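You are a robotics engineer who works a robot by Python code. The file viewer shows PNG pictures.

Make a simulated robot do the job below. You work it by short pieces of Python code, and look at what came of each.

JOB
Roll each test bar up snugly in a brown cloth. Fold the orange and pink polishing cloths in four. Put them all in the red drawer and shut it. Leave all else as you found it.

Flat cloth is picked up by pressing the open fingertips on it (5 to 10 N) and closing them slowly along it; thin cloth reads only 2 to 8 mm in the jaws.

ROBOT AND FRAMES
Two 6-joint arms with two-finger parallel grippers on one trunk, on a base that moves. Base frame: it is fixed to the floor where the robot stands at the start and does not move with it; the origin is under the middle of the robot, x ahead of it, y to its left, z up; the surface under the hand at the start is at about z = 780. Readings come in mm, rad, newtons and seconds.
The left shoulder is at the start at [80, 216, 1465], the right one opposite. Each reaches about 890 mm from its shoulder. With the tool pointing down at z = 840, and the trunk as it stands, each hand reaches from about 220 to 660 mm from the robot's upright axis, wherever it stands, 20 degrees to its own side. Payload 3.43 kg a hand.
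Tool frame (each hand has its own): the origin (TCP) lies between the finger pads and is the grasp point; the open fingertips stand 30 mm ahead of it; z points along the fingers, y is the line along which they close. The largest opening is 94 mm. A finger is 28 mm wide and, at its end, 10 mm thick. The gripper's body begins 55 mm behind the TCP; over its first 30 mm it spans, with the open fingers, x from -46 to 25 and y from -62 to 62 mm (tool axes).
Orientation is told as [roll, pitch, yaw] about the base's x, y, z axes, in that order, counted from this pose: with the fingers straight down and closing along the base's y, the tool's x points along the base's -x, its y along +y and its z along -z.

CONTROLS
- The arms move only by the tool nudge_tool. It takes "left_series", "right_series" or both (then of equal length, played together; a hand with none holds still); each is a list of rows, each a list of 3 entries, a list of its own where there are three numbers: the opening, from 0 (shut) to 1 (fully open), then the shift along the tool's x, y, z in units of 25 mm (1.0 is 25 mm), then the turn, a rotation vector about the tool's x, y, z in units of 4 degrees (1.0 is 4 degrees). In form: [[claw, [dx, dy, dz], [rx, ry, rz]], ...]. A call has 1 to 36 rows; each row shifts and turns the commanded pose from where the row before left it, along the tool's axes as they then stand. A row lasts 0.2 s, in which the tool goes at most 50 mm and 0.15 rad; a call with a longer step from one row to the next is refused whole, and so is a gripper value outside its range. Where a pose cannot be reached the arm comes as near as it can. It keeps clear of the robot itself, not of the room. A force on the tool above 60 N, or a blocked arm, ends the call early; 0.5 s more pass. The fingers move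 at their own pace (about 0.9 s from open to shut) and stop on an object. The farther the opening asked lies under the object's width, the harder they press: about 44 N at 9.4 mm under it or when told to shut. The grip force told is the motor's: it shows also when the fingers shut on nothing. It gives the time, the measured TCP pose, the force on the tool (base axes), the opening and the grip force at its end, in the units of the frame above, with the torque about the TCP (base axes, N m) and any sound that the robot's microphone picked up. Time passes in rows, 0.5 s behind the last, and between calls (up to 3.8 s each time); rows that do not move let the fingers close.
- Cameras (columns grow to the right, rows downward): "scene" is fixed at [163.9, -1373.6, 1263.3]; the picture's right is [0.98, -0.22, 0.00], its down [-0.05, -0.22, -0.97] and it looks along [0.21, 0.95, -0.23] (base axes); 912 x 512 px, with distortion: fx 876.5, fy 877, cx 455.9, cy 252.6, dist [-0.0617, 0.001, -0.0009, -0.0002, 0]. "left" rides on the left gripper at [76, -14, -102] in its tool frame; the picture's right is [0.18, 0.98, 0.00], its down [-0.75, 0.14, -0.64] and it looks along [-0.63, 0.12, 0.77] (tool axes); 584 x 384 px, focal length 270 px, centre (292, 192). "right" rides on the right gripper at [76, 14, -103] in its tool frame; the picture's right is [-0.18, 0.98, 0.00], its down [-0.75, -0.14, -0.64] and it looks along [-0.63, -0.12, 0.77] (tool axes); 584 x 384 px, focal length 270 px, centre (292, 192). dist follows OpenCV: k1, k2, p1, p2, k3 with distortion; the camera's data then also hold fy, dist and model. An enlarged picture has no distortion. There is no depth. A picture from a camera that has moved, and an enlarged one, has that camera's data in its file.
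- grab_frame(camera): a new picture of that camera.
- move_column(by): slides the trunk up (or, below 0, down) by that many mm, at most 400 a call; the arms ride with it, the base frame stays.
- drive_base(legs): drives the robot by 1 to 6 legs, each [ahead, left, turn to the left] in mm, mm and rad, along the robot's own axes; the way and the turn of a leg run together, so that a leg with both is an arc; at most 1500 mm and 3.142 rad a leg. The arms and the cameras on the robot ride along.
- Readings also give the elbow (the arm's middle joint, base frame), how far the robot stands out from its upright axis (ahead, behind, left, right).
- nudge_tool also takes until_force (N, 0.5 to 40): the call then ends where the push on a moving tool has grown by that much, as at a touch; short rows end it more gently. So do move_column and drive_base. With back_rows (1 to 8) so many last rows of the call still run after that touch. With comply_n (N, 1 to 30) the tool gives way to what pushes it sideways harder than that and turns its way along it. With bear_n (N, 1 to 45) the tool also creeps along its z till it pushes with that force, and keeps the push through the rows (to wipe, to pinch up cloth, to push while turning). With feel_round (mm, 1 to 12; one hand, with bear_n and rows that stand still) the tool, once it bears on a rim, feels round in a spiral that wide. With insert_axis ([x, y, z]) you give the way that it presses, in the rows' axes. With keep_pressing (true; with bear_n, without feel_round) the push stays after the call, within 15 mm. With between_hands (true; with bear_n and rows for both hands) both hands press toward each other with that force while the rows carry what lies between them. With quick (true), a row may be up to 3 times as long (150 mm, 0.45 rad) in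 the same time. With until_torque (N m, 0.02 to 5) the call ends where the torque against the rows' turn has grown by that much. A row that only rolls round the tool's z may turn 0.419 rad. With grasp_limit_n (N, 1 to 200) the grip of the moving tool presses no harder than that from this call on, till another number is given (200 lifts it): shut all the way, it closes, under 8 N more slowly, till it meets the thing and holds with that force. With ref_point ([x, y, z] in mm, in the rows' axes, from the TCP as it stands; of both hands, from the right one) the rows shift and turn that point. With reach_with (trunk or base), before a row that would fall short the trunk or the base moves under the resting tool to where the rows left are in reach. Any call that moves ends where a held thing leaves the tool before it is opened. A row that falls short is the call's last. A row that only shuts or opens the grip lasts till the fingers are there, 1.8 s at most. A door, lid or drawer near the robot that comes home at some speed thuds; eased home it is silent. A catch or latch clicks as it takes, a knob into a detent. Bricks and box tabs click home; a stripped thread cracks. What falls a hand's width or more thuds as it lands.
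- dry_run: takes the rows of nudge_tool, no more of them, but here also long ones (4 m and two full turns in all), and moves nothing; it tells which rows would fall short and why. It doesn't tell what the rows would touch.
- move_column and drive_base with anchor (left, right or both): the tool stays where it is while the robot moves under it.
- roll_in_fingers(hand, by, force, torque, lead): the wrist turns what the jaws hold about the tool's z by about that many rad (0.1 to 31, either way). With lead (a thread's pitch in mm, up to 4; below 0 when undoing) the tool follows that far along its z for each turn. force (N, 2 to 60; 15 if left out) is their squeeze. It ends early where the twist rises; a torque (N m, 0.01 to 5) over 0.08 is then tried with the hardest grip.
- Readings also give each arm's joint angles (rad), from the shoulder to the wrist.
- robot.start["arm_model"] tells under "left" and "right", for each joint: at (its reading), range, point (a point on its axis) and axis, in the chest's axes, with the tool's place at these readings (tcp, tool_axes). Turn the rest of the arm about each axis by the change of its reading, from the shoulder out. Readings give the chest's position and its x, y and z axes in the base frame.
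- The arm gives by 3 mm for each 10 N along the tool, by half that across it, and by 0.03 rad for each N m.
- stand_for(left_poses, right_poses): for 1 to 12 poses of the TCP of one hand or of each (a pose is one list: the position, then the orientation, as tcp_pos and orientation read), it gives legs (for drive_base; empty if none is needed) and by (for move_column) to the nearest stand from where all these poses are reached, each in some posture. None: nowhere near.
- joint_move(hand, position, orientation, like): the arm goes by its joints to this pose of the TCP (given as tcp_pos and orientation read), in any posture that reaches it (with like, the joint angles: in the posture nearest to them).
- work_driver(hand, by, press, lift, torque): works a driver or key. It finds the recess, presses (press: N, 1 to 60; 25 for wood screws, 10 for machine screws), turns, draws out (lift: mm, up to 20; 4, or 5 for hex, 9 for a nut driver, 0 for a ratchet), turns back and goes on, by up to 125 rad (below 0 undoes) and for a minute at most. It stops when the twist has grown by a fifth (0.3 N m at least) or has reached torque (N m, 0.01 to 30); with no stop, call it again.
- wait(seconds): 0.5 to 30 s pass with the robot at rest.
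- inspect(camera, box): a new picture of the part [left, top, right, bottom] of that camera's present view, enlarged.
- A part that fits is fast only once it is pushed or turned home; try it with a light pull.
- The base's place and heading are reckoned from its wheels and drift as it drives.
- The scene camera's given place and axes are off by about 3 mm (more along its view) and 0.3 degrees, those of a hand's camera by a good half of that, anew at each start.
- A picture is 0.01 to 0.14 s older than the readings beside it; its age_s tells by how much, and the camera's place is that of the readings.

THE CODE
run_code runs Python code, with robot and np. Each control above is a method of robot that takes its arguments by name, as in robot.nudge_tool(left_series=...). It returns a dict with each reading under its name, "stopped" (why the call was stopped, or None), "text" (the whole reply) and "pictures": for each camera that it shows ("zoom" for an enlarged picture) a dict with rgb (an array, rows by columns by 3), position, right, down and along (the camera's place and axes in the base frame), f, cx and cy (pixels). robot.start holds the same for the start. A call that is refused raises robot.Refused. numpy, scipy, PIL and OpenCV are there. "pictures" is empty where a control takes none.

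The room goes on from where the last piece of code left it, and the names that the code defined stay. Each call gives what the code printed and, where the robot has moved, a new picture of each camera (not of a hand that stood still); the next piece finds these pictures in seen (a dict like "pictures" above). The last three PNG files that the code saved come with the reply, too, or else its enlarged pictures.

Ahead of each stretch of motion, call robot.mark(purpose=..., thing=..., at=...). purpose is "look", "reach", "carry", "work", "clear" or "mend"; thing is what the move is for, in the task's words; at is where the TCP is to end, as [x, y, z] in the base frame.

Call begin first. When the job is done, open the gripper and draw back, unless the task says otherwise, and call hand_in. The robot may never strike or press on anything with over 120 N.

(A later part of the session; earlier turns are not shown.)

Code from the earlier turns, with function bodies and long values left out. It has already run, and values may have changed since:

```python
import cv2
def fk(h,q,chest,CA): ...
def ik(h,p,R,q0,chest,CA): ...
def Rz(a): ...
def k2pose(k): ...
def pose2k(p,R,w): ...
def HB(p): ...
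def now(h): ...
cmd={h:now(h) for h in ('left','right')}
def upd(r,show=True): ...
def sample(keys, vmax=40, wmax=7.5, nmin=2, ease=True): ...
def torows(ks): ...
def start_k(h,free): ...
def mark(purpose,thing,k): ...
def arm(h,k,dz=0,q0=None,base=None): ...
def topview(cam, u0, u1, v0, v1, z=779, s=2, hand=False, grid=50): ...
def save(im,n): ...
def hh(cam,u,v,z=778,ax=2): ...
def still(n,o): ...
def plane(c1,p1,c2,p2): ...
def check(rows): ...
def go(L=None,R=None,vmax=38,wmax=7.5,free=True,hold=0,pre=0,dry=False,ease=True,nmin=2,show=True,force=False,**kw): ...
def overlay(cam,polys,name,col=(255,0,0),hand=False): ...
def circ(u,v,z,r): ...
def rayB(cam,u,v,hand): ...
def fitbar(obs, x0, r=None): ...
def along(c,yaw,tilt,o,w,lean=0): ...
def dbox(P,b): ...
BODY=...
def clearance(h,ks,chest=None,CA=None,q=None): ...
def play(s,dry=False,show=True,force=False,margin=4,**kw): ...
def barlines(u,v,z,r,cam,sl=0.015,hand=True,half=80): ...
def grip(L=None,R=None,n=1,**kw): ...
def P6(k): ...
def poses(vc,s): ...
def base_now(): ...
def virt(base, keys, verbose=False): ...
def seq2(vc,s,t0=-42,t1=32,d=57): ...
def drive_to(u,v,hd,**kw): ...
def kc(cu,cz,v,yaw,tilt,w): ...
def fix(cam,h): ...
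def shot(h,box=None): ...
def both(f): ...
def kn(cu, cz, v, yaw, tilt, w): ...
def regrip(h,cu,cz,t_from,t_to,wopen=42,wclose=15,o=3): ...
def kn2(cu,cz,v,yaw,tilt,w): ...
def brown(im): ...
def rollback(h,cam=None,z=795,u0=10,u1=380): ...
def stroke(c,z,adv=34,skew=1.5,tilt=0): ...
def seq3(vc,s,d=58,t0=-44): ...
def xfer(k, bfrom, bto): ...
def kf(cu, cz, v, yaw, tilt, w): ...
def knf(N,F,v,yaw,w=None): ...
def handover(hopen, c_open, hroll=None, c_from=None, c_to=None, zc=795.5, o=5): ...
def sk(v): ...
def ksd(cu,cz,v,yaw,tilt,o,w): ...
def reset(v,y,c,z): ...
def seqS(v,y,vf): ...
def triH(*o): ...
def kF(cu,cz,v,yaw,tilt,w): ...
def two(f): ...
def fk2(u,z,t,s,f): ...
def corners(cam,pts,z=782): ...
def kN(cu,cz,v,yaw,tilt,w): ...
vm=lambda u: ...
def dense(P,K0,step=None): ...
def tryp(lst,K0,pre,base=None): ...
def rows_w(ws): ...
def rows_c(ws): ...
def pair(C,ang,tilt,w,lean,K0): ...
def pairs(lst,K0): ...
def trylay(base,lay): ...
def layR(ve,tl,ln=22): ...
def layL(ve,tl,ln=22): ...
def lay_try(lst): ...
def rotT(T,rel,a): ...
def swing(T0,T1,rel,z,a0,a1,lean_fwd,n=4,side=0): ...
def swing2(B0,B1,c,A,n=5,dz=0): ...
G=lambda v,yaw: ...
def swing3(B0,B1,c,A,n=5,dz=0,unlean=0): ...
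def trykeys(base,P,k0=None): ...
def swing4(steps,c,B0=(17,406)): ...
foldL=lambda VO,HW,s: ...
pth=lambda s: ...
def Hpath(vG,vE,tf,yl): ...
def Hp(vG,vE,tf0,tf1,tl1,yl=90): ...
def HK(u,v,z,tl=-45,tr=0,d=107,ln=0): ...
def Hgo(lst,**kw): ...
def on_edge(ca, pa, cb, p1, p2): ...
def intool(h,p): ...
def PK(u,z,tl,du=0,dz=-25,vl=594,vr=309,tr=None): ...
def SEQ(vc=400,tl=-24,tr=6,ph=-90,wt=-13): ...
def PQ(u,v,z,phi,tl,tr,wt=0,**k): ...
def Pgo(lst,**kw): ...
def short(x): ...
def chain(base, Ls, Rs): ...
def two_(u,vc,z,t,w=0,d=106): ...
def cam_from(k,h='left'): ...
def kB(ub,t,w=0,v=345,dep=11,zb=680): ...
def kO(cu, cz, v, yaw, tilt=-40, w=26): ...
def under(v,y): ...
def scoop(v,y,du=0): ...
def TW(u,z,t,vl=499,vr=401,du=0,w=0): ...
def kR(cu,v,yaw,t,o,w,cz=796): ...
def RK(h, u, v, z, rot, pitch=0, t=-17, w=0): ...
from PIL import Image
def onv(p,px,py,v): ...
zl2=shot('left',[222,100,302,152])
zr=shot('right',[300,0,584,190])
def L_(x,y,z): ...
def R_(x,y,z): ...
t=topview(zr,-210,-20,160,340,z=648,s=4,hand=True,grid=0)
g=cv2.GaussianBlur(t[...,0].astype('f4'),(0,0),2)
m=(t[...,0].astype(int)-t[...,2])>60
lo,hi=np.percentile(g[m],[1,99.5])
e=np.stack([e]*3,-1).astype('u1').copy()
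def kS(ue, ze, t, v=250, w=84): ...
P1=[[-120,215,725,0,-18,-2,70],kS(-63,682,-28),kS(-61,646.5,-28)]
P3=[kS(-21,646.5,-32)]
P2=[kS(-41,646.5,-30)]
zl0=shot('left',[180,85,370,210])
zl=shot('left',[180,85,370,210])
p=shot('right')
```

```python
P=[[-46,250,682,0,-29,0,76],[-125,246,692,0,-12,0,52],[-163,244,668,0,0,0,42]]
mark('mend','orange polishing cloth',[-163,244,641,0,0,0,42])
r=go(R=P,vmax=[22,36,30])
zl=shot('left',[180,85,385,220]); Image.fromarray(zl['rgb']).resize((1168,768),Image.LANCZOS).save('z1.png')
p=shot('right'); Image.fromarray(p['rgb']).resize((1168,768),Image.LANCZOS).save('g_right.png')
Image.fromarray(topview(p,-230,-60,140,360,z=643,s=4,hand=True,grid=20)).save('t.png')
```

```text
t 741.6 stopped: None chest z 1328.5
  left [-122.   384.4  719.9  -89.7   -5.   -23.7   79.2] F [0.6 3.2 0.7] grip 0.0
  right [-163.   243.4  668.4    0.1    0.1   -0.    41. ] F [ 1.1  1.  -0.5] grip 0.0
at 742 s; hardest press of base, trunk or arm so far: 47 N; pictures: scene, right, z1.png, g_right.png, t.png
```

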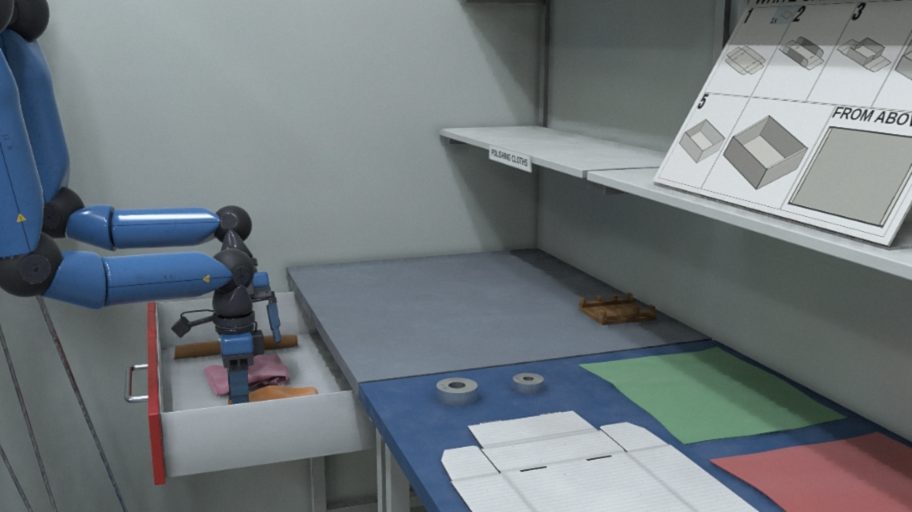

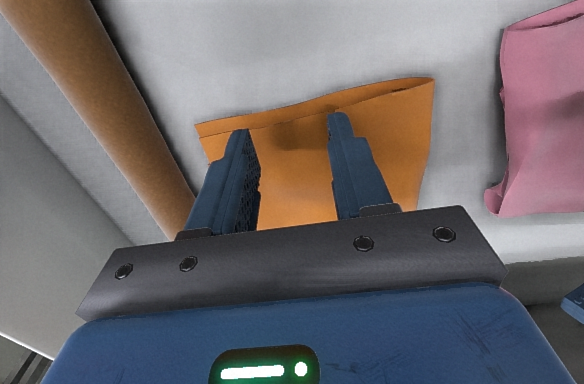

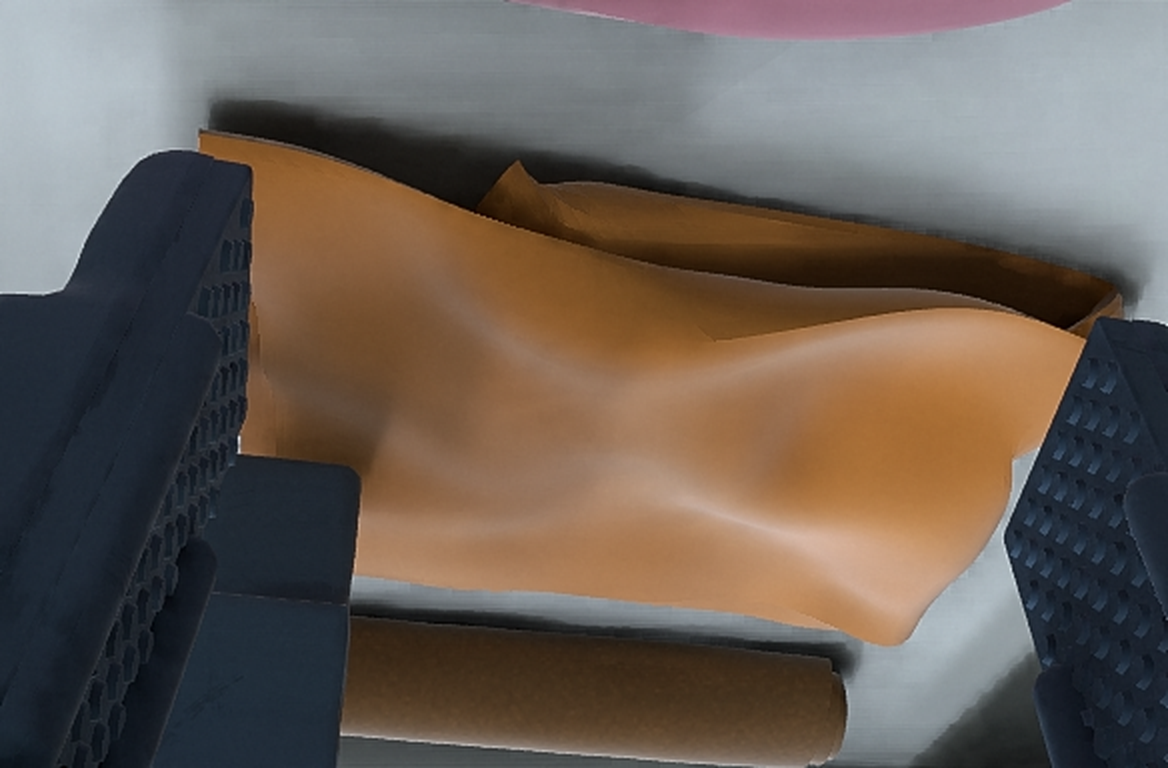

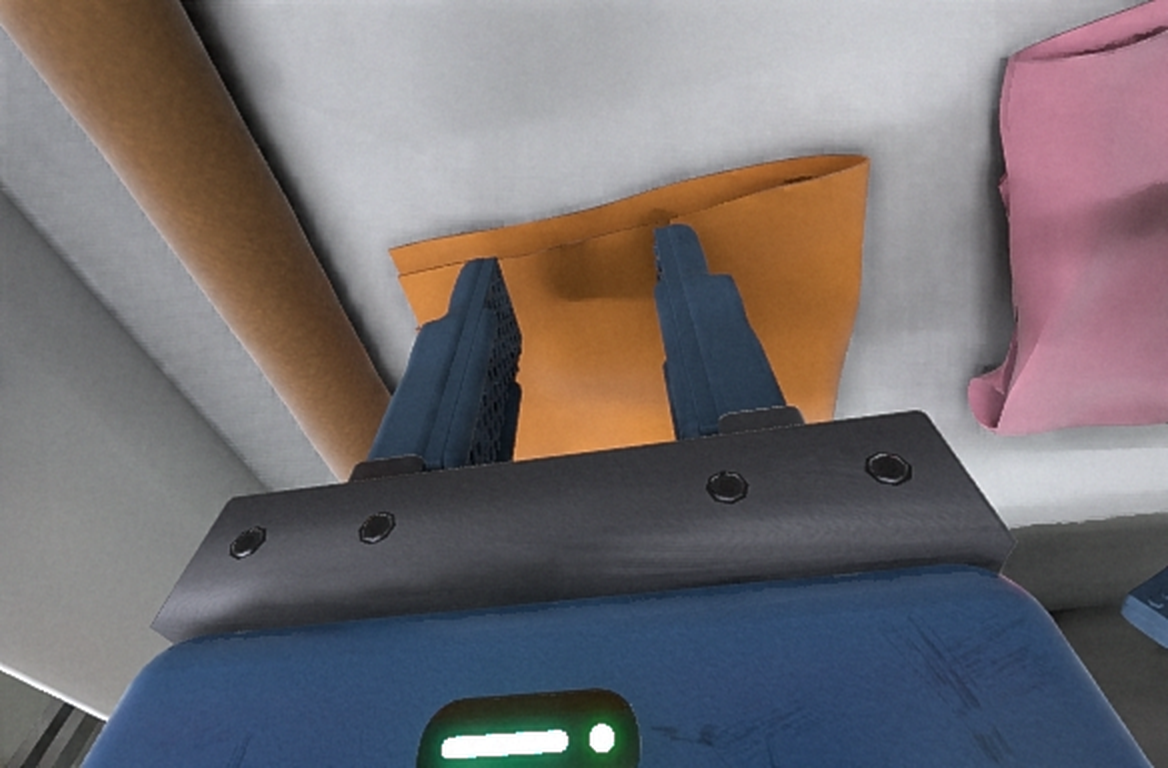

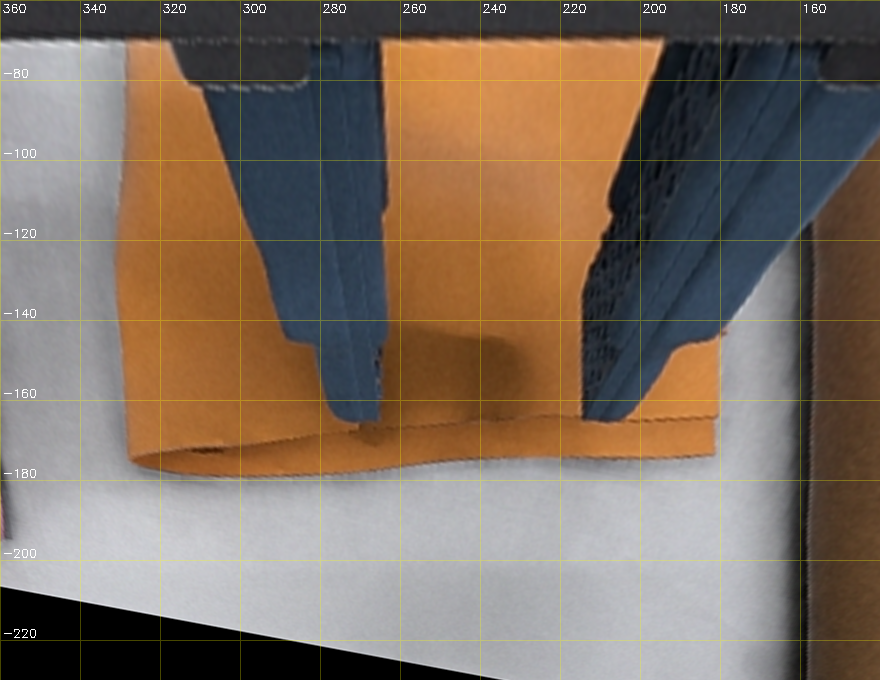

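```python
r=go(R=[[-162.5,250,644.5,0,0,0,42]],vmax=12)
r=upd(robot.nudge_tool(right_series=rows_c([42,42,42,42,38,34,30,26,22,18,14,9,0,0,0]),bear_n=7))
cmd['right'][:6]=now('right')[:6]; cmd['right'][6]=0
zl=shot('left',[180,85,385,220]); Image.fromarray(zl['rgb']).resize((1168,768),Image.LANCZOS).save('z1.png')
zr=shot('right',[170,40,440,218]); Image.fromarray(zr['rgb']).resize((1168,768),Image.LANCZOS).save('z2.png')
```

```text
t 742.8 stopped: None chest z 1328.5
  left [-121.9  384.4  719.8  -89.7   -5.   -23.7   79.2] F [0.6 3.3 0.6] grip 0.0
  right [-162.8  250.1  644.7    0.1    0.1   -0.    41. ] F [-1.7 -0.5  3. ] grip 0.1
t 746.6 stopped: None chest z 1328.6
  left [-122.3  384.5  720.   -89.7   -5.   -23.7   79.2] F [0.7 3.1 0.5] grip 0.1
  right [-162.   250.7  642.8    0.1   -0.2    0.     3.2] F [0.1 0.9 7. ] grip 44.4
at 747 s; hardest press of base, trunk or arm so far: 47 N; pictures: scene, right, z1.png, z2.png
```

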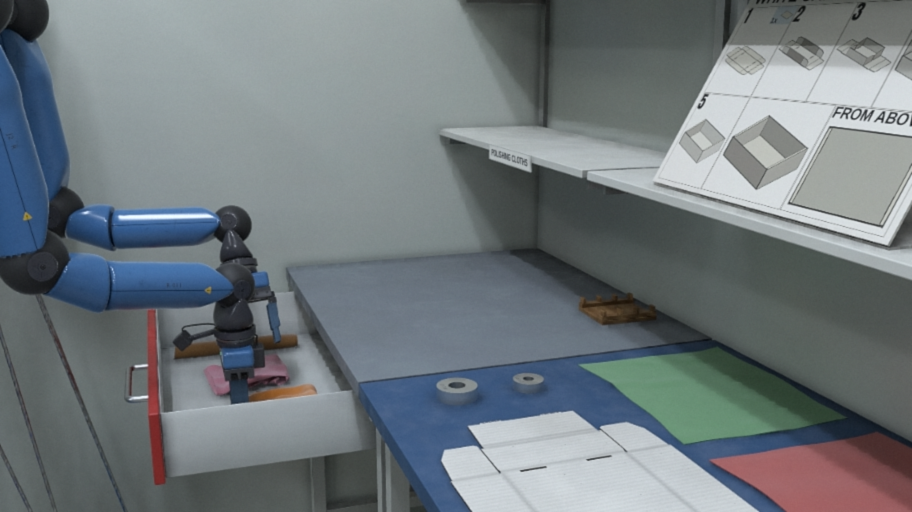

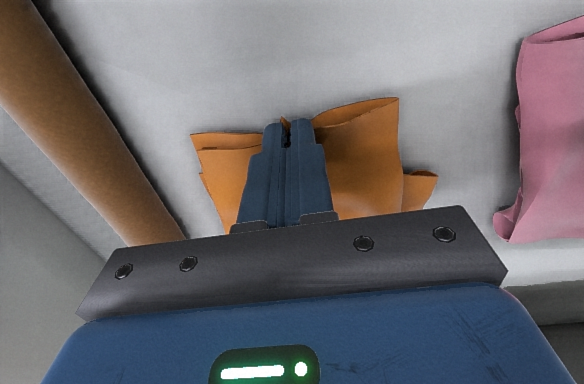

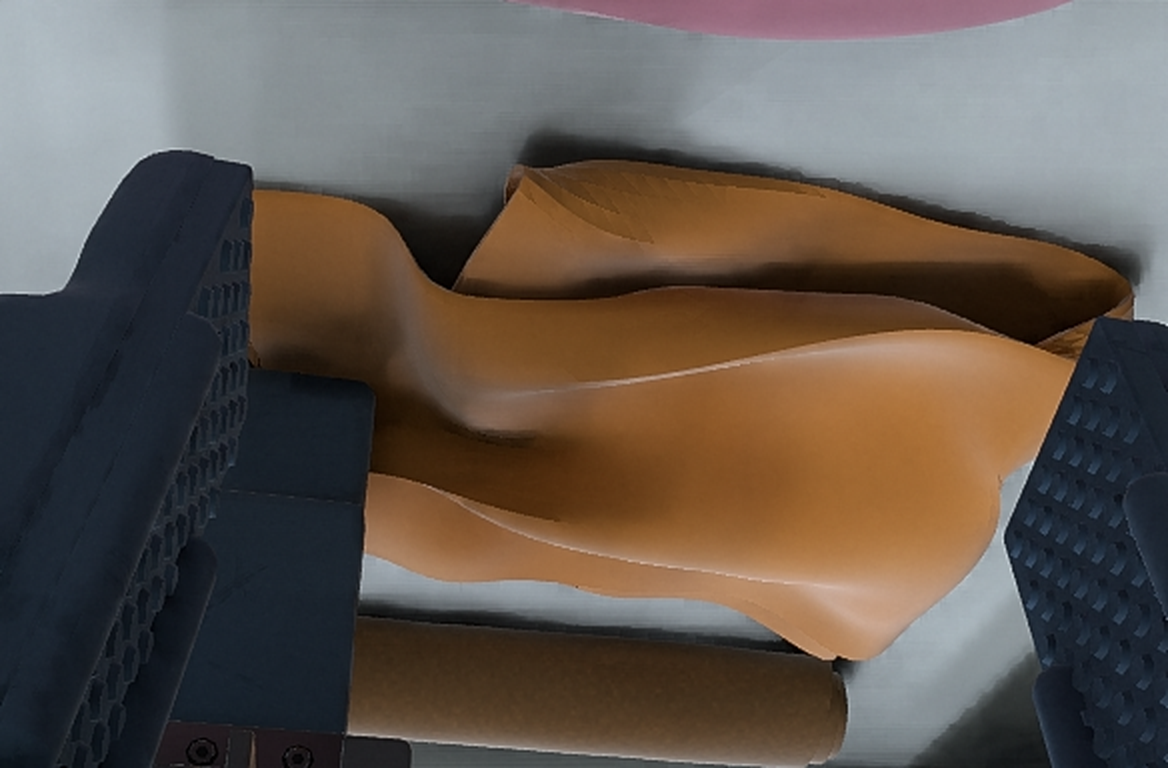

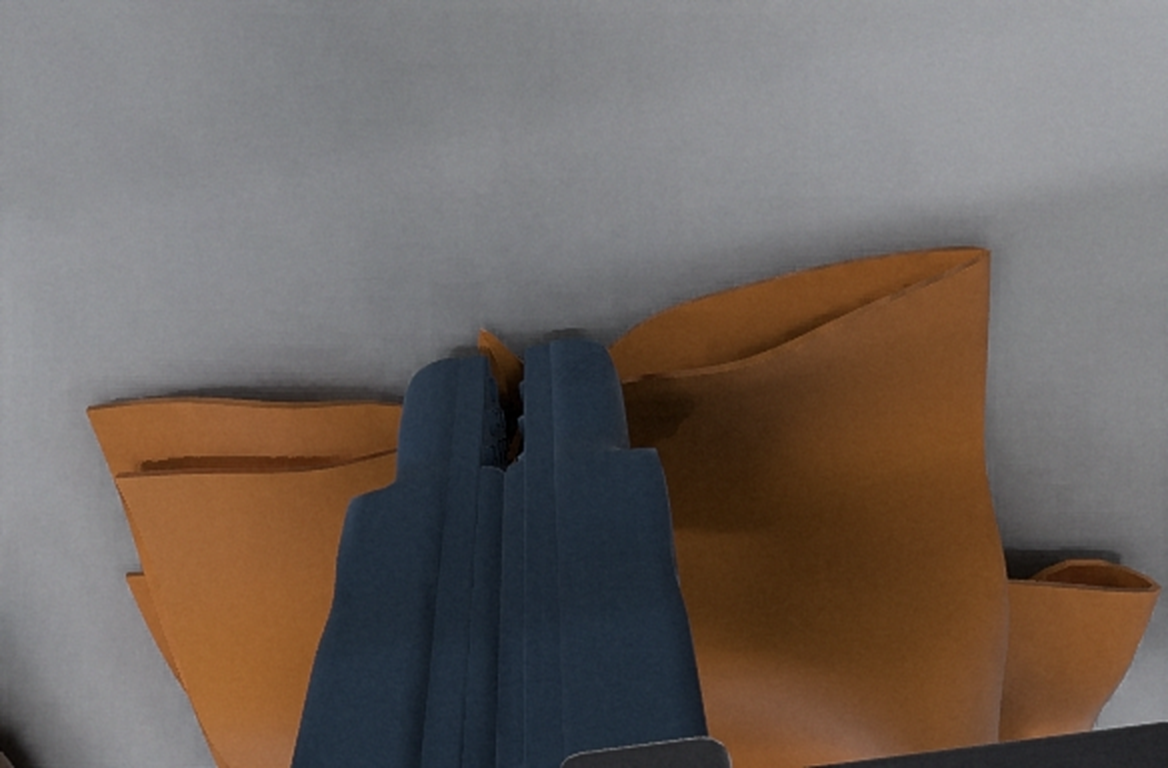

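```python
r=go(R=[[-164,251,670,0,-2,0,0],[-164,252,698,0,-6,0,0]],vmax=14)
zl=shot('left',[170,75,385,216]); Image.fromarray(zl['rgb']).resize((1168,768),Image.LANCZOS).save('z1.png')
zr=shot('right',[160,10,460,207]); Image.fromarray(zr['rgb']).resize((1168,768),Image.LANCZOS).save('z2.png')
zs=shot('scene',[180,335,340,425]); Image.fromarray(zs['rgb']).save('z3.png')
```

```text
t 748.3 stopped: None chest z 1328.5
  left [-121.8  384.5  719.8  -89.7   -5.   -23.7   79.2] F [0.7 2.8 0.2] grip 0.0
  right [-164.6  251.8  695.4   -0.    -5.6   -0.2    3.2] F [-0.6 -0.7  0.4] grip 44.4
at 748 s; hardest press of base, trunk or arm so far: 47 N; pictures: scene, right, z1.png, z2.png, z3.png
```

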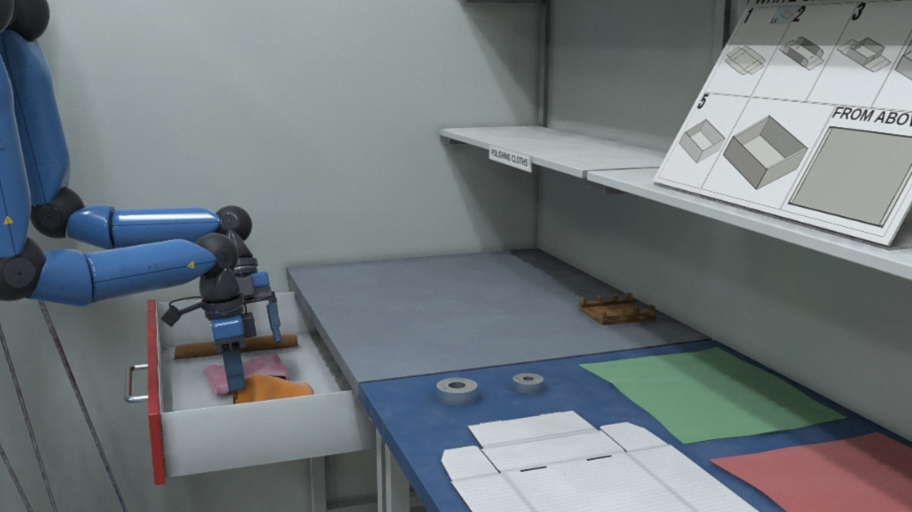

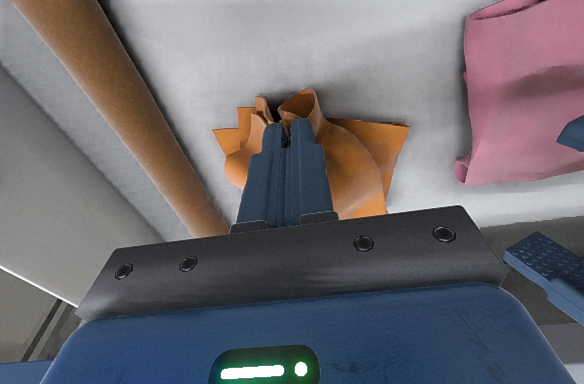

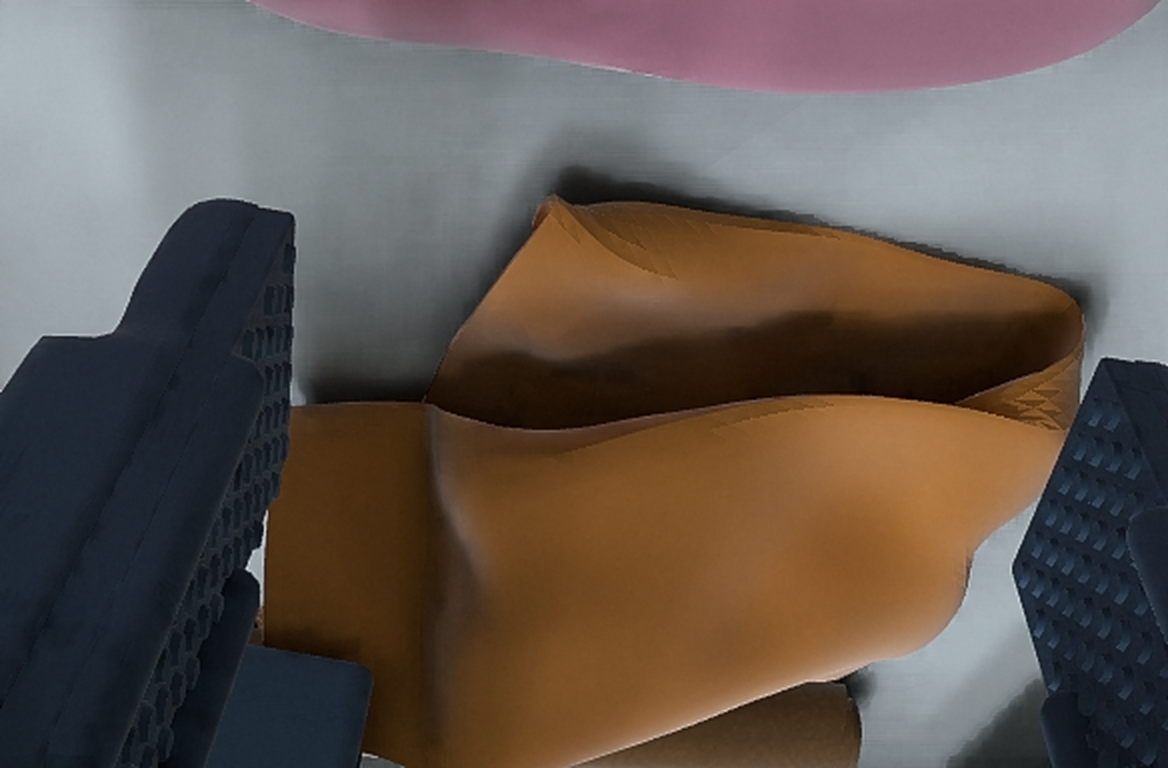

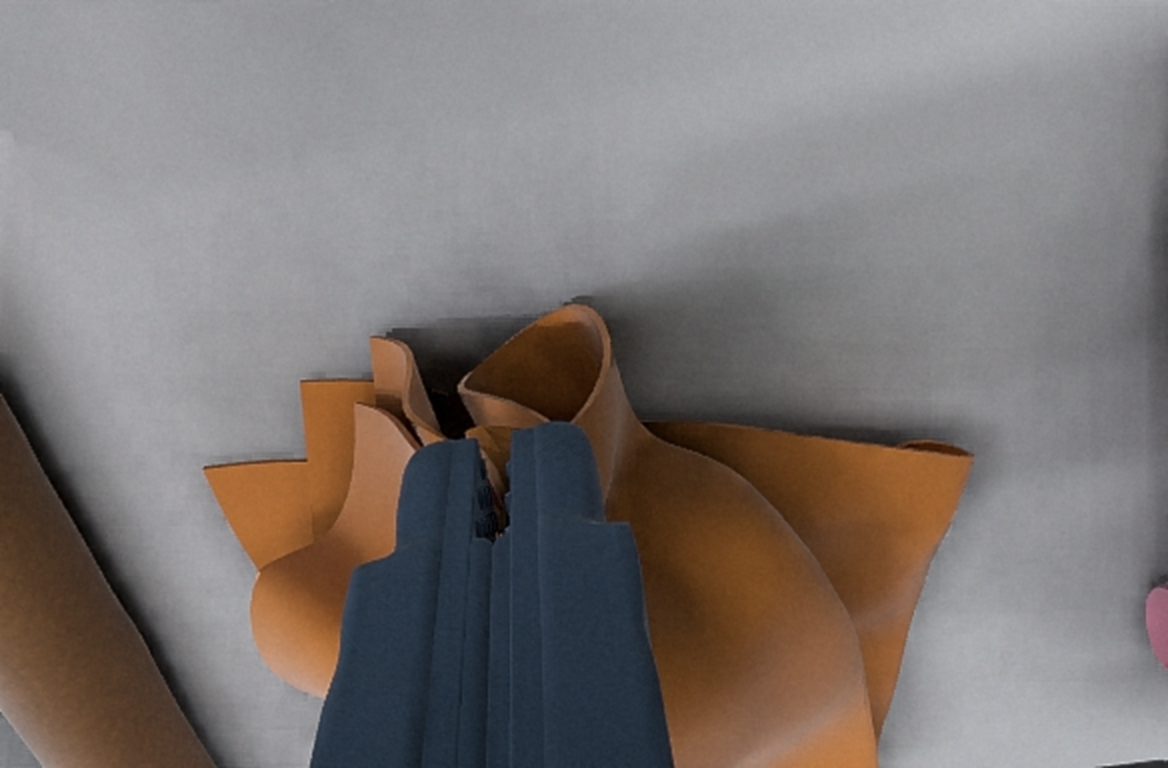

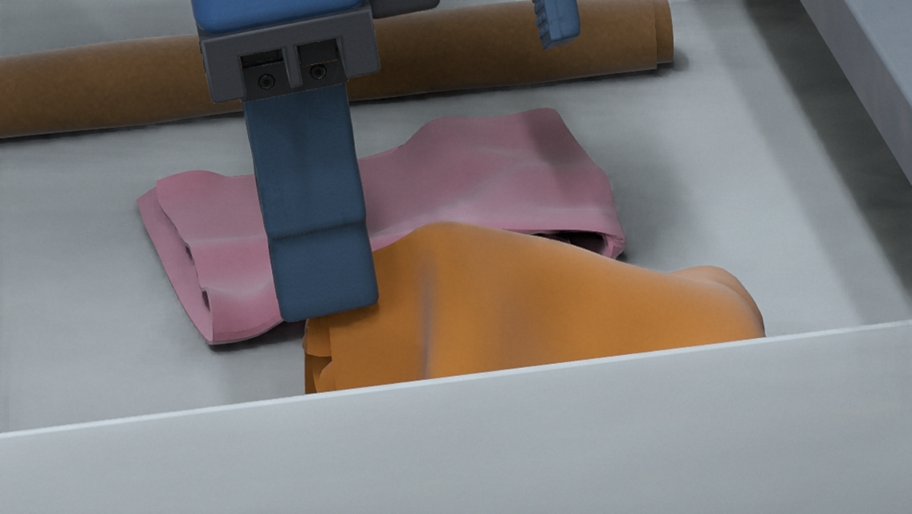

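```python
def Rr(x,y,z): return np.round(hh(zr,x/2,y/2,z),1)
def Ll(x,y,z): return np.round(hh(zl,x/2,y/2,z),1)
print('lower open',Rr(205,467,642),'lower hem',Rr(305,460,642),Rr(650,422,643),Rr(800,432,645))
print('lower tube corner',triH((zr,972/2,455/2),(zl,553/2,196/2)))
print('L2 open corner',Rr(302,380,642),Rr(372,338,650),Rr(372,338,660),'L1',Rr(355,403,665),Rr(355,403,675))
print('tube end',[Rr(595,310,z) for z in (642,650,660)],[Rr(462,385,z) for z in (642,660)])
print('tube edge L',[(Ll(295,405,z),Ll(428,403,z)) for z in (642,650)])
print('flap edge',[(Ll(540,430,z),Ll(820,396,z)) for z in (650,665)])
print('lower tube',[Ll(x,y,644) for x,y in [(640,203),(850,235),(1050,285)]],'lower hem',[Ll(x,y,644) for x,y in [(460,335),(430,400)]])
print('spine',[Ll(x,y,655) for x,y in [(1083,340),(968,550),(950,630),(870,665)]])
a=topview(shot('left'),-230,20,140,380,z=644,s=3,hand=True,grid=20); b=topview(shot('right'),-230,20,140,380,z=644,s=3,hand=True,grid=20)
Image.fromarray(np.hstack([a,b])).save('t.png')
```

```text
lower open [-151.   187.8  642. ] lower hem [-148.7  207.5  642. ] [-144.7  274.7  643. ] [-138.3  302.3  645. ]
lower tube corner (array([-129.6,  333.8,  648.7]), [0.3, 0.3])
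L2 open corner [-165.1  212.5  642. ] [-174.1  229.1  650. ] [-178.7  231.3  660. ] L1 [-170.7  226.5  665. ] [-176.  229.  675.]
tube end [array([-168. ,  267.2,  642. ]), array([-171.7,  267.2,  650. ]), array([-176.4,  267.1,  660. ])] [array([-158.4,  241.2,  642. ]), array([-167.9,  243.7,  660. ])]
tube edge L [(array([-170.3,  259.1,  642. ]), array([-144.9,  265.1,  642. ])), (array([-169.3,  271.1,  650. ]), array([-145.1,  276.8,  650. ]))]
flap edge [(array([-123.6,  272.1,  650. ]), array([-74.5, 293.6, 650. ])), (array([-126. ,  294.4,  665. ]), array([-81.6, 313.9, 665. ]))]
lower tube [array([-115.5,  330.2,  644. ]), array([-80.4, 329.9, 644. ]), array([-42.8, 324.8, 644. ])] lower hem [array([-140.7,  290.4,  644. ]), array([-144.6,  269.1,  644. ])]
spine [array([-38.2, 325. , 655. ]), array([-29. , 252.8, 655. ]), array([-18.1, 215.5, 655. ]), array([-30.1, 192.8, 655. ])]
at 748 s; hardest press of base, trunk or arm so far: 47 N; pictures: t.png
```

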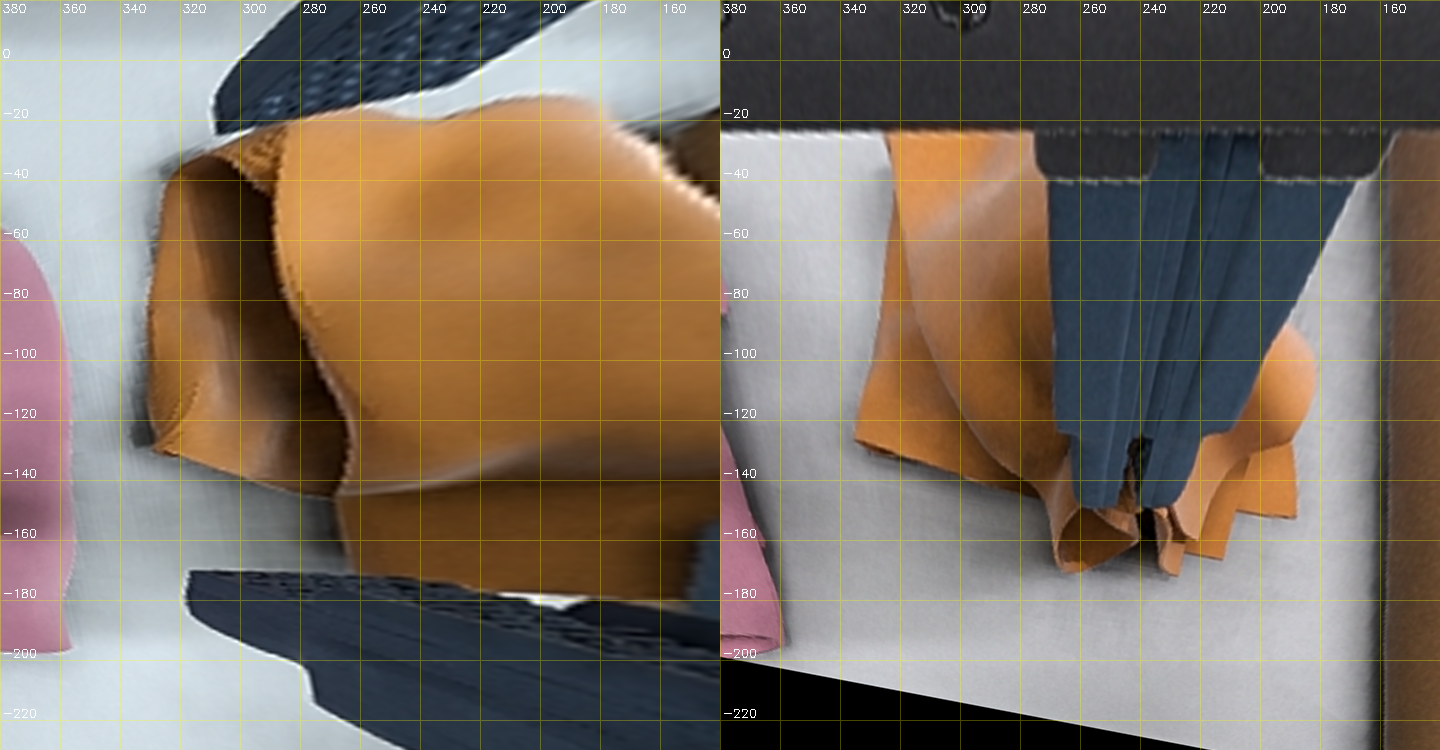

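```python
def kA(u,ve,ze,ln=-38,w=0):
    a=np.radians(-ln); return [u,ve-14*np.cos(a),ze+14*np.sin(a)-1.3,-90,0,ln,w]
PA=[[-118,350,690,-90,-2,-33,25],kA(-115,326,660),kA(-115,319,642.5)]
s=go(L=PA,vmax=[25,18,8],dry=True)
for B_ in ([-118,250,690,0,-6,0,0],[-118,240,675,0,-6,6,0],[-130,240,660,0,-3,6,0]):
    print(B_,virt(list(base_now()),{'left':PA+[PA[-1]],'right':[now('right')]*3+[B_]}))
```

```text
left clearance [(43.8, ('cam', 'floor'), 7), (46.0, ('body', 'bench'), 5), (60.4, ('body', 'floor'), 7)] ikerr 0.0 q_end [-0.25, 0.19, 0.0, 1.02, 0.72, -1.14, -1.61]
rows 8 reach ok
[-118, 250, 690, 0, -6, 0, 0] ['every row is in reach']
[-118, 240, 675, 0, -6, 6, 0] ['every row is in reach']
[-130, 240, 660, 0, -3, 6, 0] ['every row is in reach']
at 748 s; hardest press of base, trunk or arm so far: 47 N; pictures: scene
```

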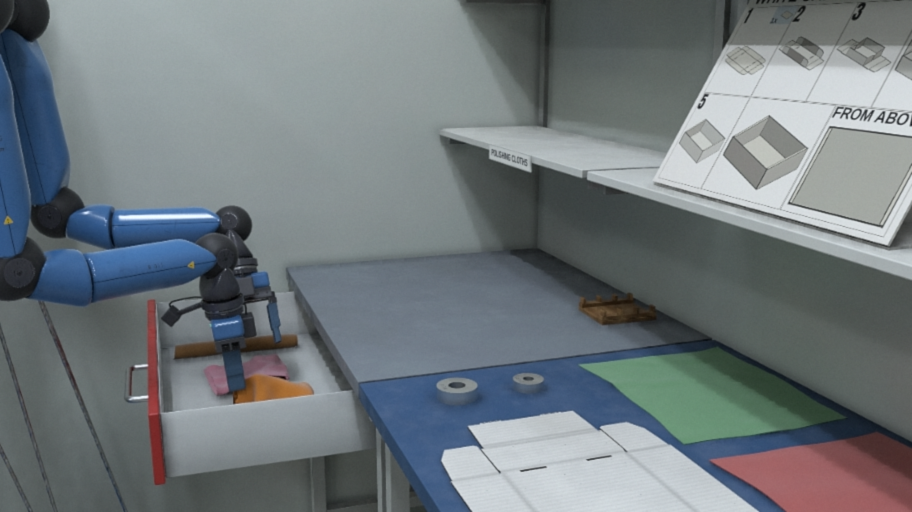

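```python
mark('mend','orange polishing cloth',PA[-1])
r=go(L=PA,vmax=[20,14,7])
p=shot('left'); Image.fromarray(p['rgb']).resize((1168,768),Image.LANCZOS).save('z1.png')
zr=shot('right',[160,10,460,207]); Image.fromarray(zr['rgb']).resize((1168,768),Image.LANCZOS).save('z2.png')
```

```text
t 750.8 stopped: None chest z 1328.5
  left [-114.8  307.8  651.4  -89.9   -0.1  -38.1    0. ] F [1.1 1.6 0.9] grip 31.9
  right [-164.5  251.4  695.3   -0.    -5.6   -0.2    3.2] F [-0.6 -0.3  0.4] grip 44.7
at 751 s; hardest press of base, trunk or arm so far: 47 N; pictures: scene, left, z1.png, z2.png
```

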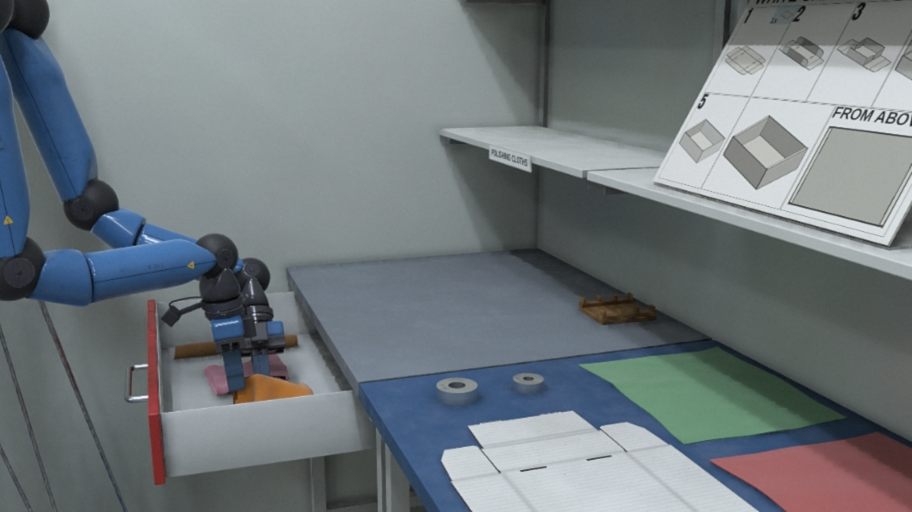

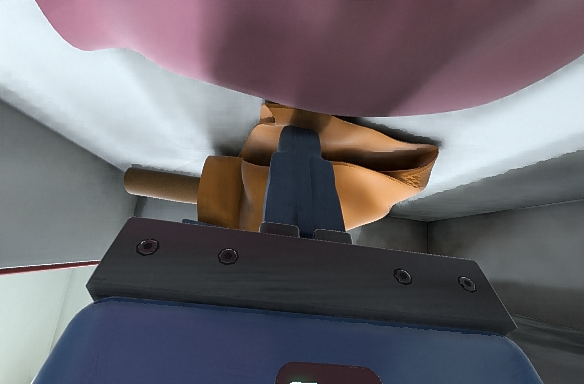

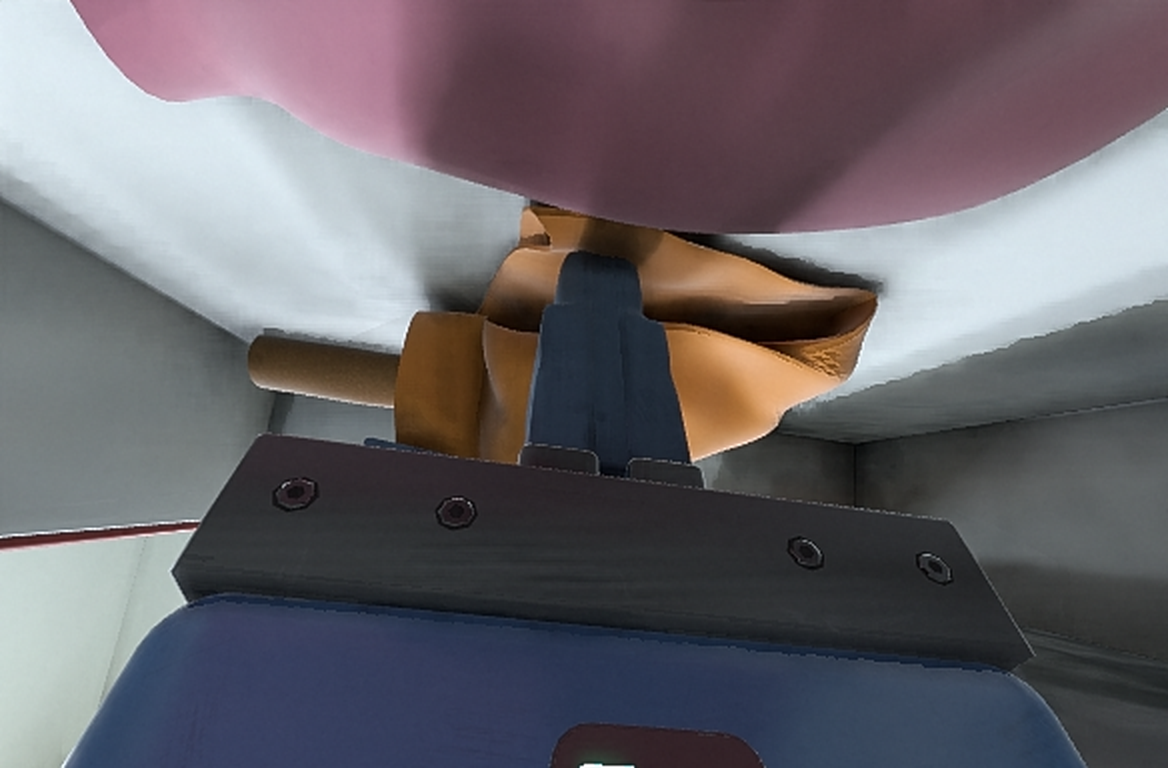

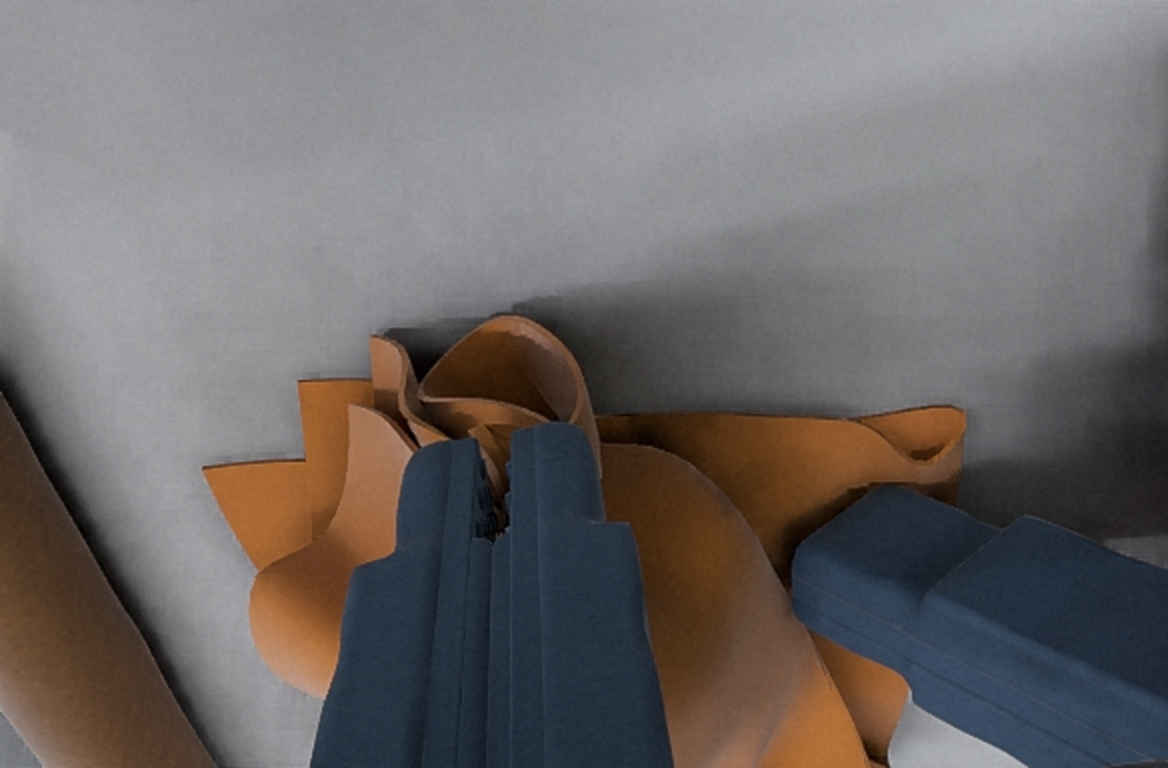

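```python
a=now('left').copy(); a[6]=0; a[2]-=2.6
r=go(L=[a,a,a],R=[[-163,250,695,0,-5.6,0,0],[-143,240,688,0,-5,1,0],[-120,228,677,0,-3,3,0]],vmax=[1.5,9,9])
p=shot('left',[150,80,480,297]); Image.fromarray(p['rgb']).resize((1168,768),Image.LANCZOS).save('z1.png')
zr=shot('right',[160,10,500,234]); Image.fromarray(zr['rgb']).resize((1168,768),Image.LANCZOS).save('z2.png')
zs=shot('scene',[200,335,360,425]); Image.fromarray(zs['rgb']).save('z3.png')
```

```text
t 753.4 stopped: None chest z 1328.5
  left [-114.8  307.9  650.   -89.9   -0.1  -38.1    0. ] F [0.3 1.6 5.8] grip 31.8
  right [-119.6  227.6  677.1   -0.2   -3.1    3.2    3.2] F [-0.9  0.5  0.1] grip 43.8
at 753 s; hardest press of base, trunk or arm so far: 47 N; pictures: scene, right, z1.png, z2.png, z3.png
```

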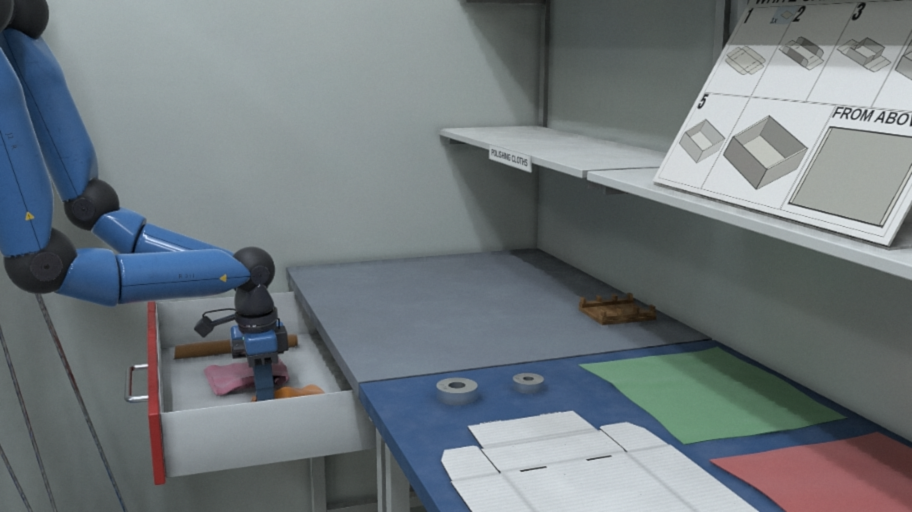

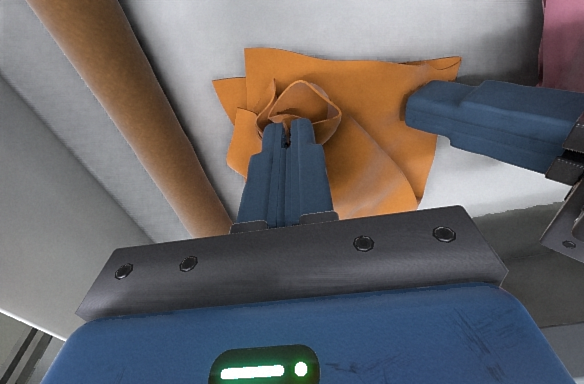

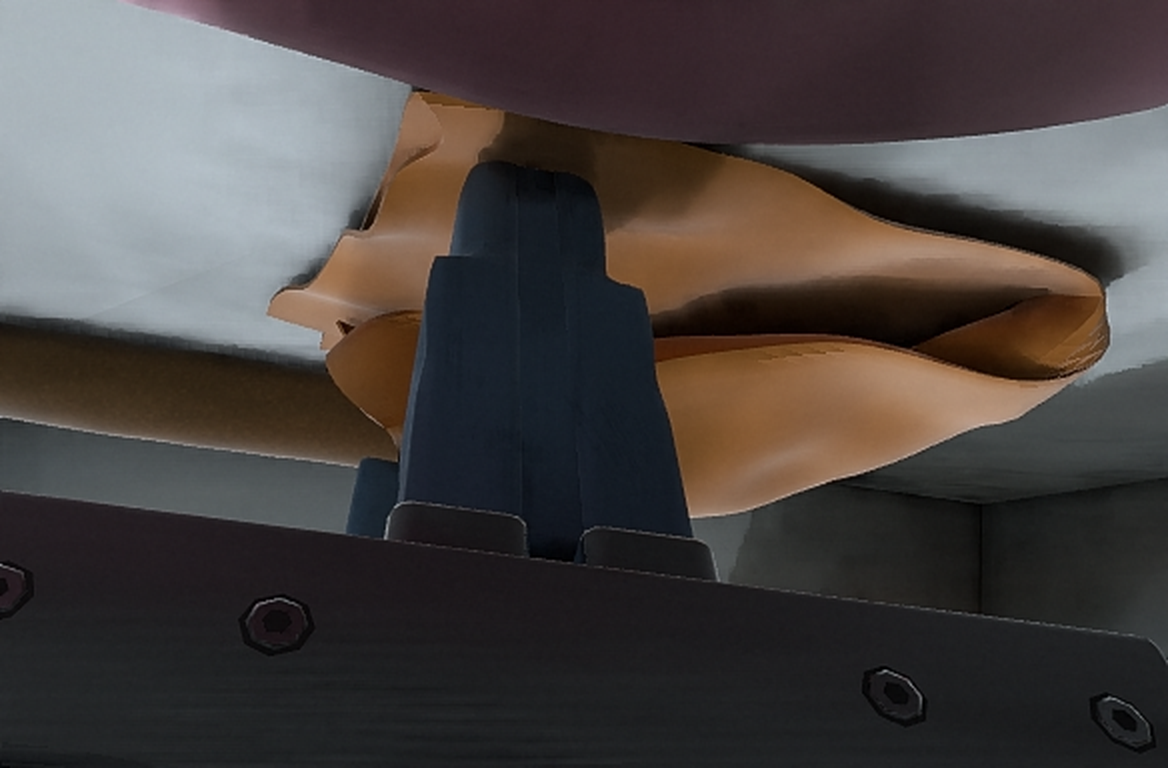

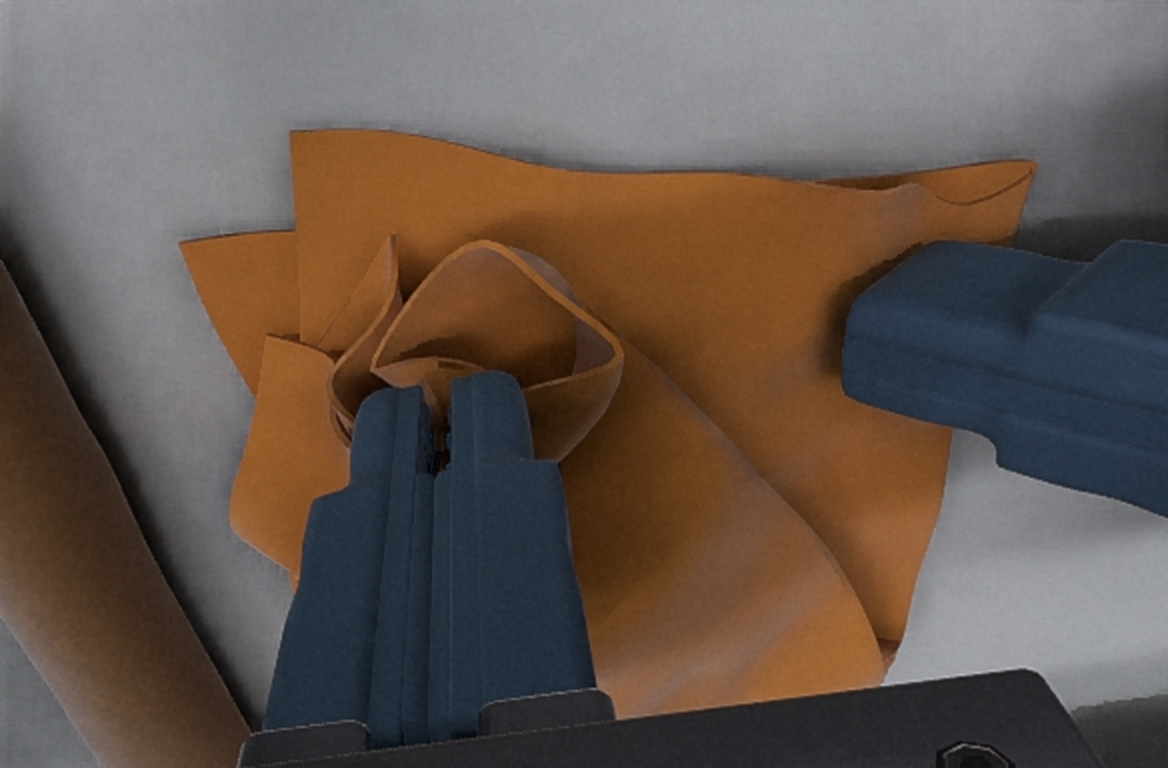

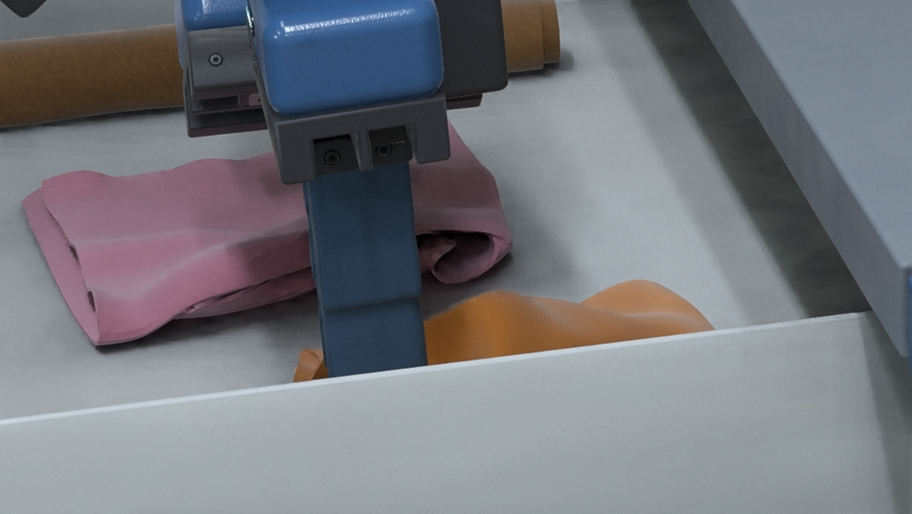

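```python
zq=shot('right',[205,40,365,145]); Image.fromarray(zq['rgb']).resize((1168,768),Image.LANCZOS).save('z2.png')
zl=shot('left',[200,130,300,196]); Image.fromarray(zl['rgb']).resize((1168,768),Image.LANCZOS).save('z1.png')
b=topview(shot('right'),-200,-20,150,360,z=644,s=4,hand=True,grid=20); Image.fromarray(b).save('t.png')
pl=shot('left',[150,80,480,297])
print('kink',[np.round(hh(pl,x/2,y/2,z),1) for x,y,z in [(1103,285,645),(1108,350,655),(1040,380,665),(700,145,644),(850,337,655)]])
print(np.round(HB(zq['position']),0),np.round(HB(zl['position']),0))
```

```text
kink [array([-20.1, 317.9, 645. ]), array([-17.6, 315.7, 655. ]), array([-37. , 325.4, 665. ]), array([-95.1, 337.3, 644. ]), array([-54.9, 302.2, 655. ])]
[-202.  235.  808.] [-131.  450.  706.]
at 753 s; hardest press of base, trunk or arm so far: 47 N; pictures: z2.png, z1.png, t.png
```

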